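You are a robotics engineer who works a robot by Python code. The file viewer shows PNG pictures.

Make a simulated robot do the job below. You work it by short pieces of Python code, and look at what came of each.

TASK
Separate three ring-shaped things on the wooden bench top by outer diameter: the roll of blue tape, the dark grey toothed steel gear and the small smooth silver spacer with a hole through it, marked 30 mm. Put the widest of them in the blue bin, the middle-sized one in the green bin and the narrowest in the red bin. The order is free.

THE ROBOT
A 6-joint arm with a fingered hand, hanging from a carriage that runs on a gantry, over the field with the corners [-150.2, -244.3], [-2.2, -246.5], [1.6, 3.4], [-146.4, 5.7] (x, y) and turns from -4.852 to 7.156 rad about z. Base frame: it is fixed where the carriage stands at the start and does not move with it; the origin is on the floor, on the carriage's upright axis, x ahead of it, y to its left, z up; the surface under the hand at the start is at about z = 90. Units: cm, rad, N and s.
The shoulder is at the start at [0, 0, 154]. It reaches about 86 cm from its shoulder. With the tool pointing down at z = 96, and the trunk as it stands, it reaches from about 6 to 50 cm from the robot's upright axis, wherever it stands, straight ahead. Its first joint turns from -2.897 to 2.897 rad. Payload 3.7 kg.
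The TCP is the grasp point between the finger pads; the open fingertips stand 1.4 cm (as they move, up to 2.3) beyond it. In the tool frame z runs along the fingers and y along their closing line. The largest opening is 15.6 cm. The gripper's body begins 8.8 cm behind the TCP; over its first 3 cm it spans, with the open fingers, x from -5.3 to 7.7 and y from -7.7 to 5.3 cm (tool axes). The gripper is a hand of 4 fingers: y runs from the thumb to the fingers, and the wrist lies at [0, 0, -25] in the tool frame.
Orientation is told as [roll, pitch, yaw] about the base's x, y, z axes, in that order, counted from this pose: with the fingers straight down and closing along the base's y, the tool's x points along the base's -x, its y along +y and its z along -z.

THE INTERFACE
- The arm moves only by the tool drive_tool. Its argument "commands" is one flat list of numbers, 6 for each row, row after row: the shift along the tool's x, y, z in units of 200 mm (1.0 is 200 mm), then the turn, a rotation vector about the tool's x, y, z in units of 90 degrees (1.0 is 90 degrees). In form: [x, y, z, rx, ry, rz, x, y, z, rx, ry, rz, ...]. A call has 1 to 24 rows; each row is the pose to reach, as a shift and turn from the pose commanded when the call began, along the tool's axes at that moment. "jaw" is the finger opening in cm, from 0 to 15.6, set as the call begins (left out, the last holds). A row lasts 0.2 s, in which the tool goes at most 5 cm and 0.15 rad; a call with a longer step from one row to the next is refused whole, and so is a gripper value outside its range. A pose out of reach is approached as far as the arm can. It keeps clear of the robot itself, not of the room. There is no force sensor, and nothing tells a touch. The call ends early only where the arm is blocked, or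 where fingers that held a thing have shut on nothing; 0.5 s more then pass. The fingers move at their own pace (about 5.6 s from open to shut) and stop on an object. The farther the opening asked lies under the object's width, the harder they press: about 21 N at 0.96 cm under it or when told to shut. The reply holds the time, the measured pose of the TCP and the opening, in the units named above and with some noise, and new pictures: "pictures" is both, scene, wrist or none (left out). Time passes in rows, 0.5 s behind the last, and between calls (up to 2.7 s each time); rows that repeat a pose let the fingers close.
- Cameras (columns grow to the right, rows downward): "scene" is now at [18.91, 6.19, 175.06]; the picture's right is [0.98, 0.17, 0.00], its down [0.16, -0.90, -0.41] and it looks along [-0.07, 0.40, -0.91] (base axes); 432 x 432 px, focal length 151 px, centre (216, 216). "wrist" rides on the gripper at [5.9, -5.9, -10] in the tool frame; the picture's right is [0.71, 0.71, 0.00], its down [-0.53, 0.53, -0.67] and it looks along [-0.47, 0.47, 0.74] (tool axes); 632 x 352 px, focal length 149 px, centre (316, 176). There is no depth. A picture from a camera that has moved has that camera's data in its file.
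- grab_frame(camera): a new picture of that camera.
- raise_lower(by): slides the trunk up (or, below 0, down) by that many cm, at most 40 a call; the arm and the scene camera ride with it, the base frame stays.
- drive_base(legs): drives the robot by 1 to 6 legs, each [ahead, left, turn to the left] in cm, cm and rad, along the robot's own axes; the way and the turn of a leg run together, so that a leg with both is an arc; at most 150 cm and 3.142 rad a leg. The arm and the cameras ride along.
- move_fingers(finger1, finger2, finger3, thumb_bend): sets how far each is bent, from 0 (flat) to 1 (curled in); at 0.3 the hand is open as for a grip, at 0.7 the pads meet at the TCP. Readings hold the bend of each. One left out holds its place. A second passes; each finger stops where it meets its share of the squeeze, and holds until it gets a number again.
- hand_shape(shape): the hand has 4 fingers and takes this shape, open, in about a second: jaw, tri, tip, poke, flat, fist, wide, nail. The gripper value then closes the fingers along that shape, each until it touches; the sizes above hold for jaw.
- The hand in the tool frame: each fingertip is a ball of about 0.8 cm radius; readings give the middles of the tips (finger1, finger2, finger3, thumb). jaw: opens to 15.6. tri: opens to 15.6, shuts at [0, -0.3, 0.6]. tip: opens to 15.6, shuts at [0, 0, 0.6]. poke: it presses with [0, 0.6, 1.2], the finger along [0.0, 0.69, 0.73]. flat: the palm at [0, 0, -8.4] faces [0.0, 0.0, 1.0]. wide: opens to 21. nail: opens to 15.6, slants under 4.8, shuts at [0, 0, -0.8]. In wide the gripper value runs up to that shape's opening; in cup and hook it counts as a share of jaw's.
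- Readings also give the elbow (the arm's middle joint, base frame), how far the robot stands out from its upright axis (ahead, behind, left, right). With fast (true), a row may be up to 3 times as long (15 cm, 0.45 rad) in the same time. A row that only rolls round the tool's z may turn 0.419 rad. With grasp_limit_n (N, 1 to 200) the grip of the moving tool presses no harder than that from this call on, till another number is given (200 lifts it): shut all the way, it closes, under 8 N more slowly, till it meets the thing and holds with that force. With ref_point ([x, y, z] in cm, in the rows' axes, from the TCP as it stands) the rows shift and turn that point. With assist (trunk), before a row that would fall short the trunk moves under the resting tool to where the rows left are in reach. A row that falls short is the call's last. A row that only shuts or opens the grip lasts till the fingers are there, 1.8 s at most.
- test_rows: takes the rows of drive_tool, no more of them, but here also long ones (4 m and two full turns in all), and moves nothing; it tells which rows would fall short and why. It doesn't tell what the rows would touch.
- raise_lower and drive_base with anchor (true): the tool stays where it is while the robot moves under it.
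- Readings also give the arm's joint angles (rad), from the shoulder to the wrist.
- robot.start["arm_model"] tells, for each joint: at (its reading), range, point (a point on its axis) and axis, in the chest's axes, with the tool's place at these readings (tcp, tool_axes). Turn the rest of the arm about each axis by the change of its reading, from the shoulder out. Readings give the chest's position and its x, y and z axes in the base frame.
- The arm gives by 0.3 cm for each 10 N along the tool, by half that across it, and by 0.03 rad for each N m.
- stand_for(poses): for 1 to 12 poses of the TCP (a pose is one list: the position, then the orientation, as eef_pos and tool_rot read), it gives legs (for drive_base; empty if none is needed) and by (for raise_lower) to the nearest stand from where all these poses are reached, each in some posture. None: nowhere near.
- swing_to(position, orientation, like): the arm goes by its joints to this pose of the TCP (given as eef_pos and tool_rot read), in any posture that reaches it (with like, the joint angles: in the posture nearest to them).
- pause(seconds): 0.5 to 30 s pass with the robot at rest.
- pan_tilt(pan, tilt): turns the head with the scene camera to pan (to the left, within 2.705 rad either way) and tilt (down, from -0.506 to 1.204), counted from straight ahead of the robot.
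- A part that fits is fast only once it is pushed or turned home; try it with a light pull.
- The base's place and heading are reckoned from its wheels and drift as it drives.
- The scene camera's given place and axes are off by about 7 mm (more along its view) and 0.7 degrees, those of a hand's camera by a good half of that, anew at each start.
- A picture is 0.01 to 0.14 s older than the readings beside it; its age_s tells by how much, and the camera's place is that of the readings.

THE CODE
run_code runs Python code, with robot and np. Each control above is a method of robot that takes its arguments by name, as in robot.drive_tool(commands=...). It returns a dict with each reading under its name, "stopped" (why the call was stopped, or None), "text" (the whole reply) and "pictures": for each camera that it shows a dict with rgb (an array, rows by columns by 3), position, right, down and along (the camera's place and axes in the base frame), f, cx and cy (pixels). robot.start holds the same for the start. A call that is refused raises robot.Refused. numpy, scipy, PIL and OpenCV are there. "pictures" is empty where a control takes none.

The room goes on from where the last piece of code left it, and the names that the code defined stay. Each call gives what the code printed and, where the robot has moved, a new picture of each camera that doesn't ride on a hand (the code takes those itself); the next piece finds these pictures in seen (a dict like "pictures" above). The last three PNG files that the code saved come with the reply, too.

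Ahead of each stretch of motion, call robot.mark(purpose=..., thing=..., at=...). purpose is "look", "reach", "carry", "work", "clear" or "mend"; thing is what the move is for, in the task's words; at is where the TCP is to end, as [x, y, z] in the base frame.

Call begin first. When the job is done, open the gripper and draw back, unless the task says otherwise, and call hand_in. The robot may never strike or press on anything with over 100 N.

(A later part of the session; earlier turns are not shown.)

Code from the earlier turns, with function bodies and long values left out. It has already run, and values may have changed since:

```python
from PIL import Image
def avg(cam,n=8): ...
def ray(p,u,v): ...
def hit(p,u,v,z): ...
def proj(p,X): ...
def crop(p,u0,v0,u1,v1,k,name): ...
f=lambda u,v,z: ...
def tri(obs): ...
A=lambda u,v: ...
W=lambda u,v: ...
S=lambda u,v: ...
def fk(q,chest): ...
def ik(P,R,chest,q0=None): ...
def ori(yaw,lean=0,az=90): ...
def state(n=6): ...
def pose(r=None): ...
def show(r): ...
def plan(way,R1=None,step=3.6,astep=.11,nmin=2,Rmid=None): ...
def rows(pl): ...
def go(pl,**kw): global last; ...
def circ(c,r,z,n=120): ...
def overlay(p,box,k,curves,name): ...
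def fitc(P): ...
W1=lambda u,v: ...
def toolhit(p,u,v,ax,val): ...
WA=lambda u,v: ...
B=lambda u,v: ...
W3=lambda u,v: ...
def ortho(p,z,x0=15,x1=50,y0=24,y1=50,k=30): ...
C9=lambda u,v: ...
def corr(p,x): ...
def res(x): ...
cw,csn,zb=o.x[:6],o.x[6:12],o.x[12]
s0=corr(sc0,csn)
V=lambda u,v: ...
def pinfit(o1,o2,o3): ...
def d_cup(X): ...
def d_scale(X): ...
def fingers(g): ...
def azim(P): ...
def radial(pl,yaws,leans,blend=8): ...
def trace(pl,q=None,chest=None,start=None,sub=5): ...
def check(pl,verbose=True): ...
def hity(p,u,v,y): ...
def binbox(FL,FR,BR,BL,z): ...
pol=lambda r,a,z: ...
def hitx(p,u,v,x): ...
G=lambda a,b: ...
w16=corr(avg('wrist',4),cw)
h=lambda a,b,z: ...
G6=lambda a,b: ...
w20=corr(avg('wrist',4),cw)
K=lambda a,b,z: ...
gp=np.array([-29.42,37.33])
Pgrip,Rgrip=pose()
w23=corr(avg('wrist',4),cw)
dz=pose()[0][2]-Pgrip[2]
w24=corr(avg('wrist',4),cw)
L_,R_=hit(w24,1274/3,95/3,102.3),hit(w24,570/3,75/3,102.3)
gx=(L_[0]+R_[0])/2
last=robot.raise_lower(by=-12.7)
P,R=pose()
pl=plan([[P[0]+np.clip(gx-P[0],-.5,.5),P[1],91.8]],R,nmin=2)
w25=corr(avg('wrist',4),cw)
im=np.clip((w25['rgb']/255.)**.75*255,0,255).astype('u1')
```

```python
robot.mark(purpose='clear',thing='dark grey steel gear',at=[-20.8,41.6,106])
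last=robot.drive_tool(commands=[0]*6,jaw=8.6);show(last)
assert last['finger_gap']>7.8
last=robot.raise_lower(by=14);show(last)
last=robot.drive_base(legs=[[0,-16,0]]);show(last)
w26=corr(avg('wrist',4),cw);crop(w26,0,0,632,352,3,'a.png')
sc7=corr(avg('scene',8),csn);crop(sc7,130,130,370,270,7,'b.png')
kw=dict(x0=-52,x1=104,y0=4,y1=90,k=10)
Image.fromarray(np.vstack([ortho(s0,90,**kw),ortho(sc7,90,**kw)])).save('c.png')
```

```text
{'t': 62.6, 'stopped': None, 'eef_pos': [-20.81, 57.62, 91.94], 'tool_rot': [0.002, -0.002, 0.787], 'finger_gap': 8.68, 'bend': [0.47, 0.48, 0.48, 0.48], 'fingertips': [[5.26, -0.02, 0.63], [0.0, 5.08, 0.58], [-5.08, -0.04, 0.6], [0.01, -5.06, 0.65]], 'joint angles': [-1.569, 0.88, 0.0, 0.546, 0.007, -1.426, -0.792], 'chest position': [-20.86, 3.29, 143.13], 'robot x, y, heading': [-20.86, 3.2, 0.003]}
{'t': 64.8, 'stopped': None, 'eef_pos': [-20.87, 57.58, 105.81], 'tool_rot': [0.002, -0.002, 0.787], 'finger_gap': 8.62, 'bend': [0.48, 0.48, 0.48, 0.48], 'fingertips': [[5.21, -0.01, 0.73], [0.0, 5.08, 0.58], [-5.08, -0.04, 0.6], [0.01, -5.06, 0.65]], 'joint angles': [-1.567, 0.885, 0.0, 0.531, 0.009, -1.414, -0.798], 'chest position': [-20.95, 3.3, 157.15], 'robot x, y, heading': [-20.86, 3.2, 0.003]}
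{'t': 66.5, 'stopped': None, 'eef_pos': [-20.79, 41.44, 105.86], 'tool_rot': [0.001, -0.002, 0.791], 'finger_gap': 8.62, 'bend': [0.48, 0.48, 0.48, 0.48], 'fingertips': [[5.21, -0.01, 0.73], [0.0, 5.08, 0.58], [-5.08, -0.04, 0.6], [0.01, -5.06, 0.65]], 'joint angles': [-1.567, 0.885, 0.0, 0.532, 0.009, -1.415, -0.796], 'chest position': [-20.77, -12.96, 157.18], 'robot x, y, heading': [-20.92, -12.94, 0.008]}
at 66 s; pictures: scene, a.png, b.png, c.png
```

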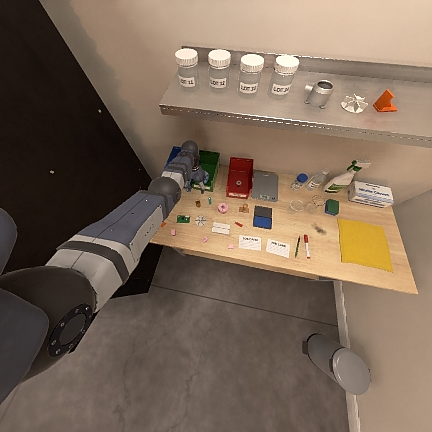

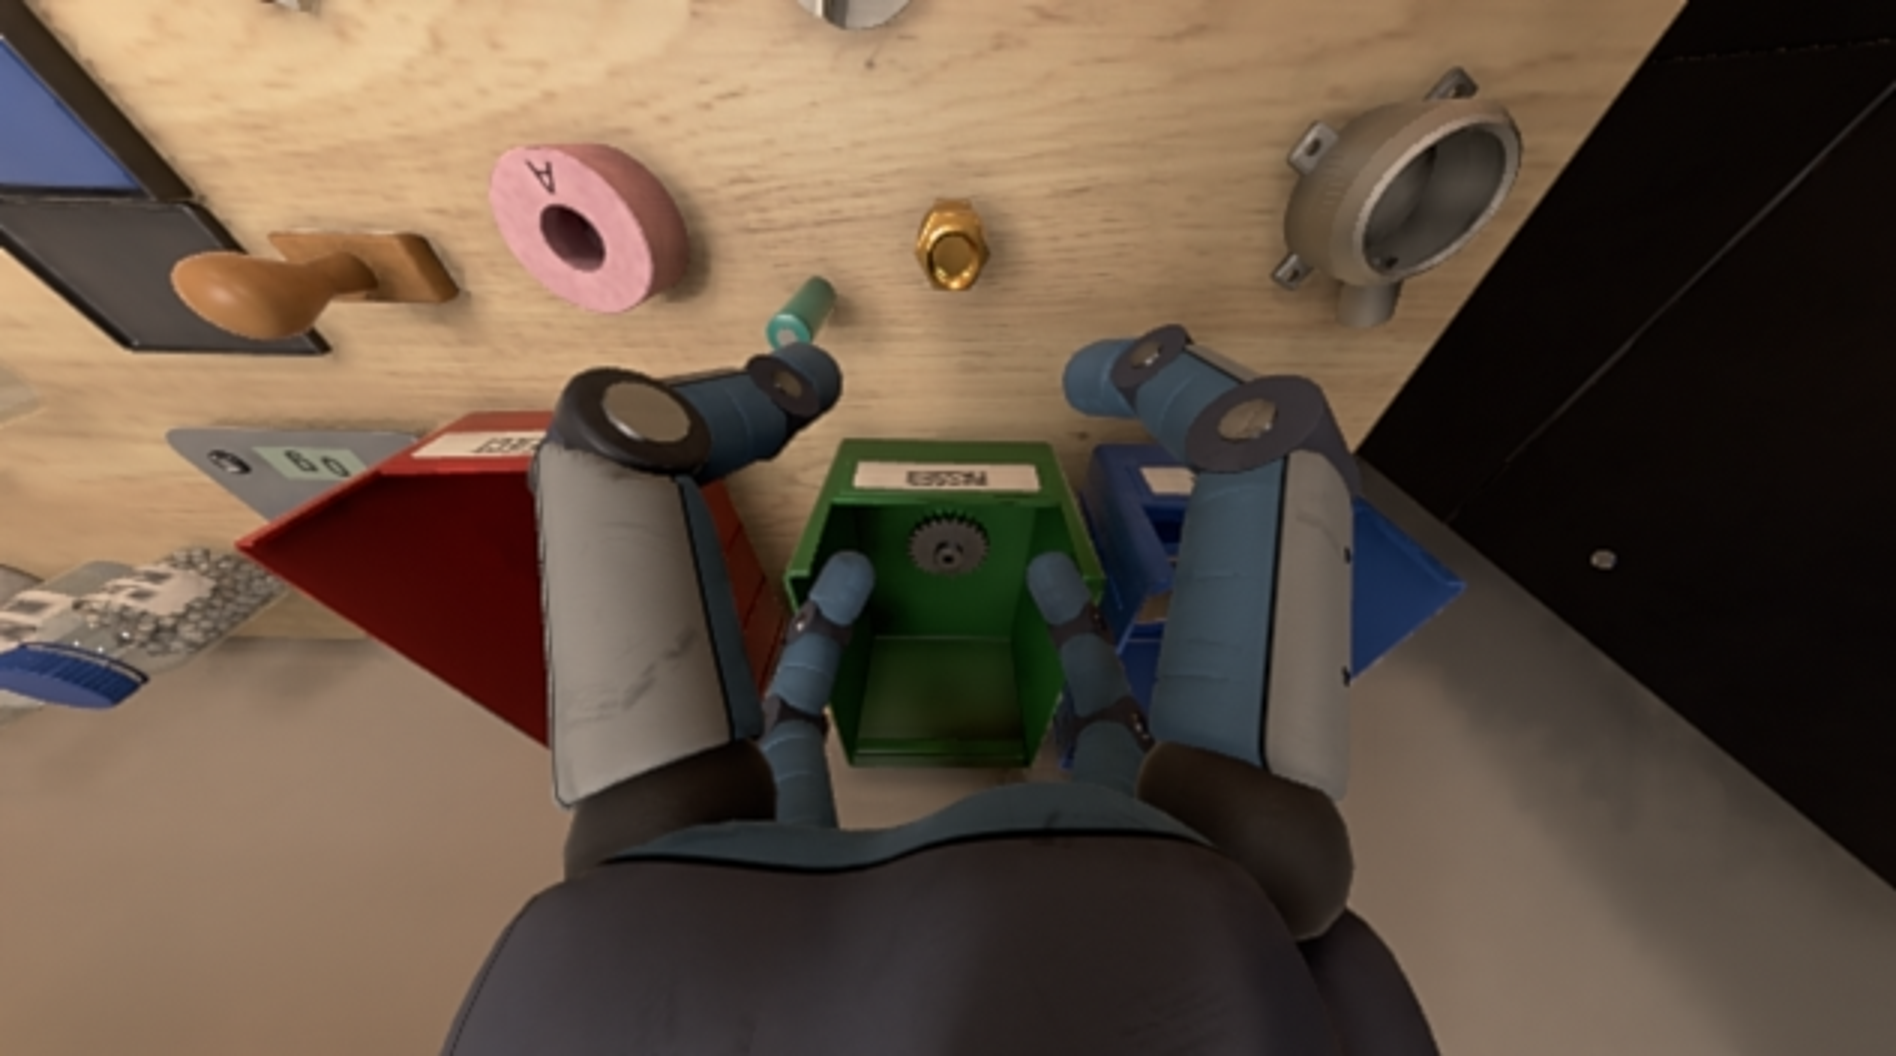

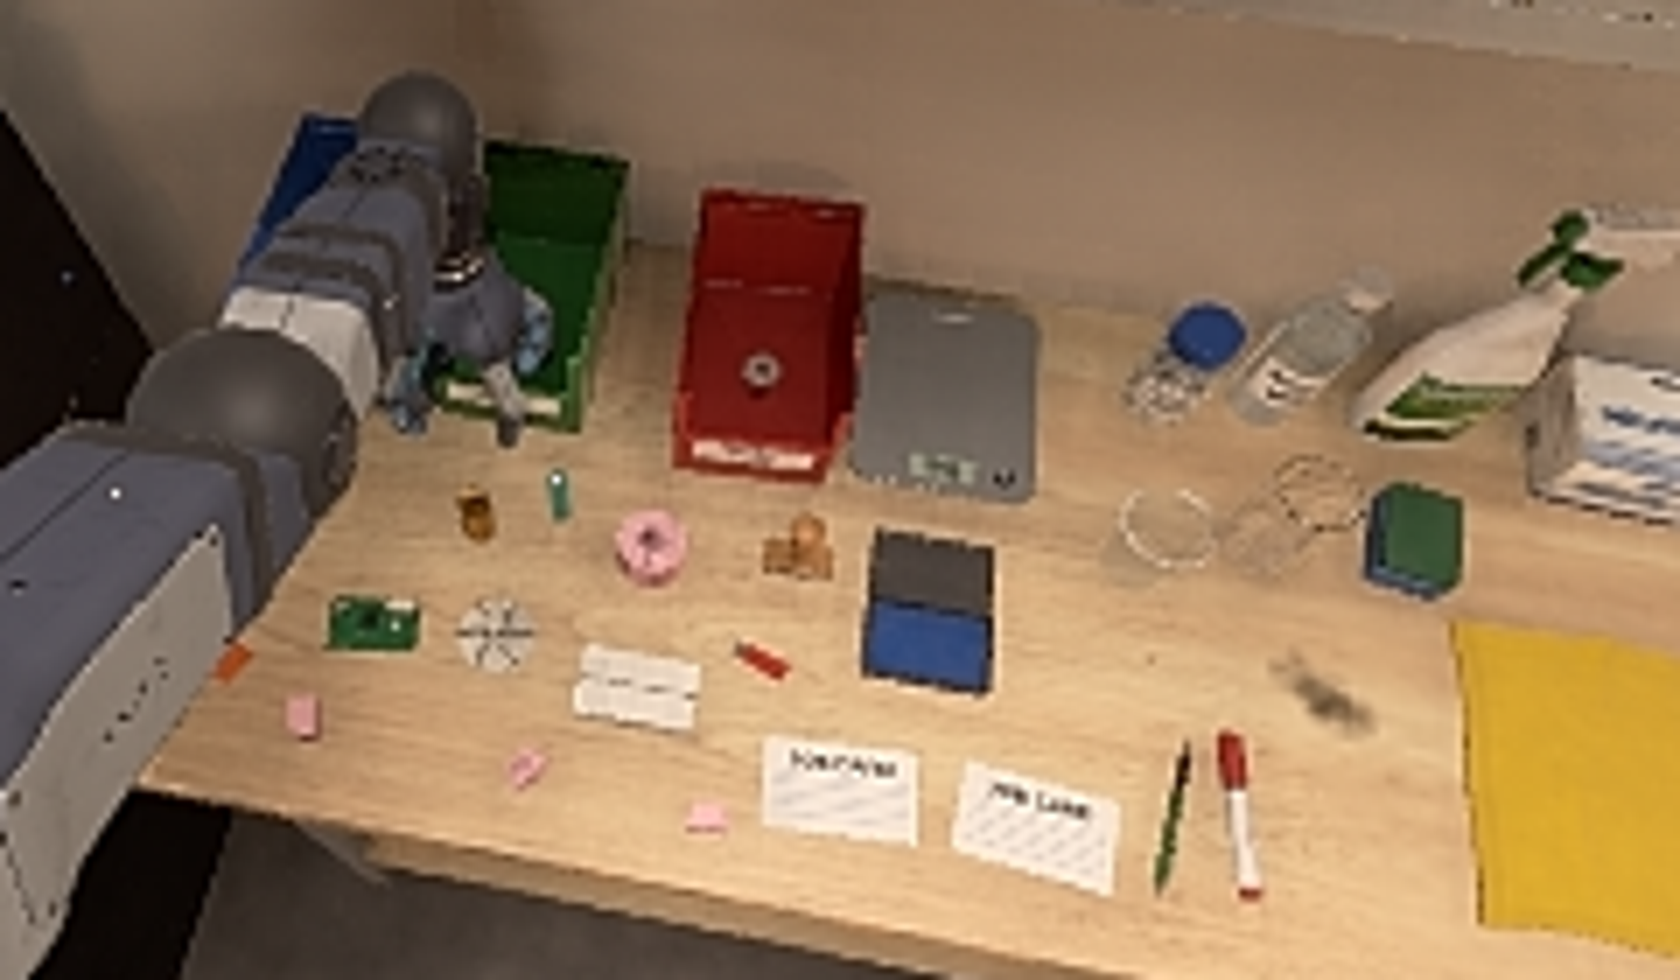

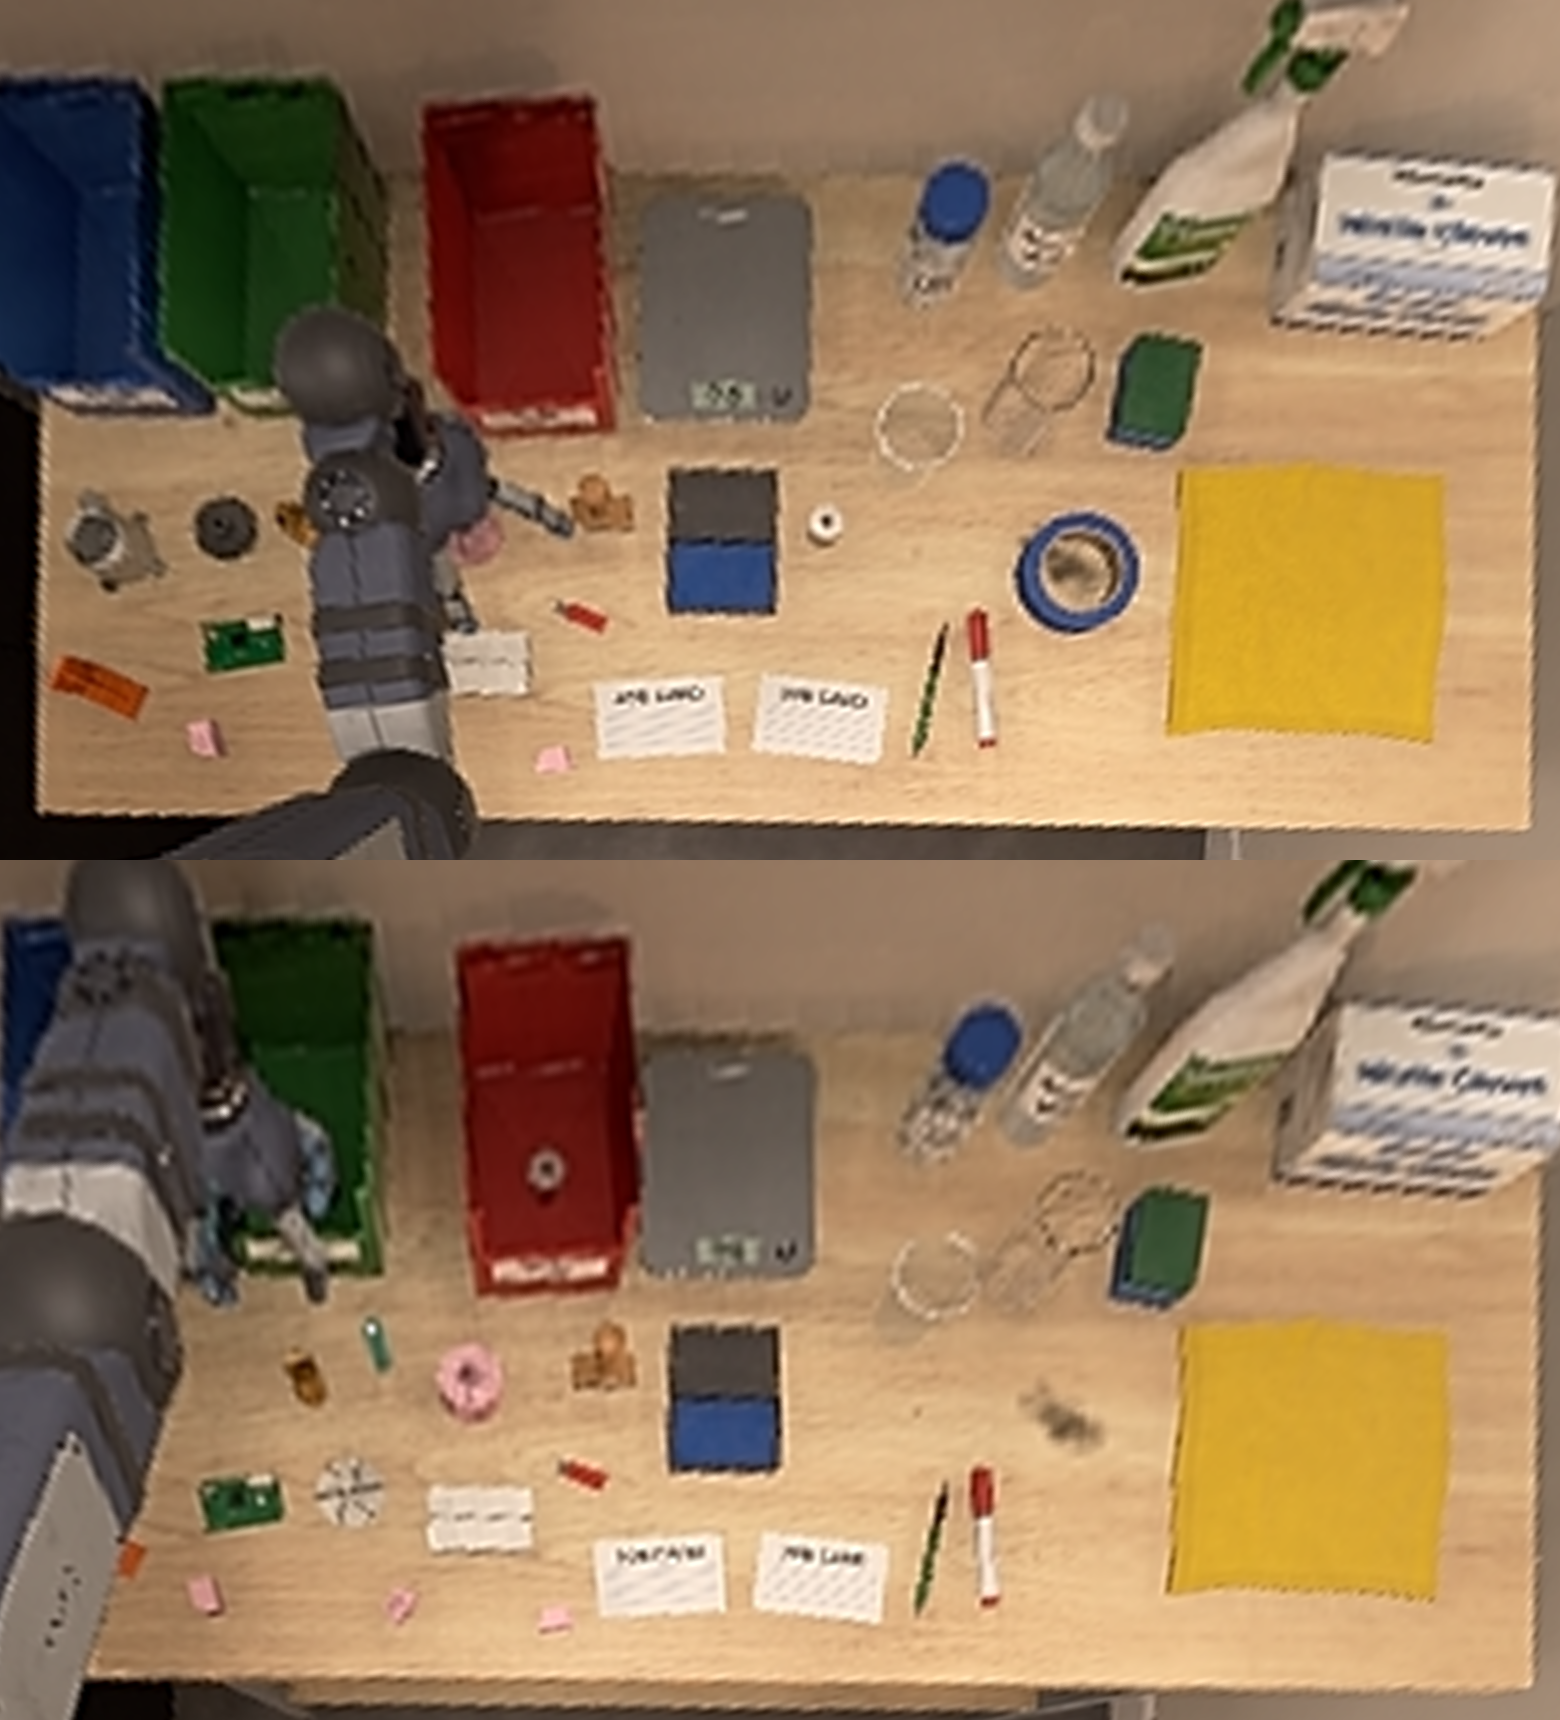

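Request:
hand_in()

```text
Handed in.
```

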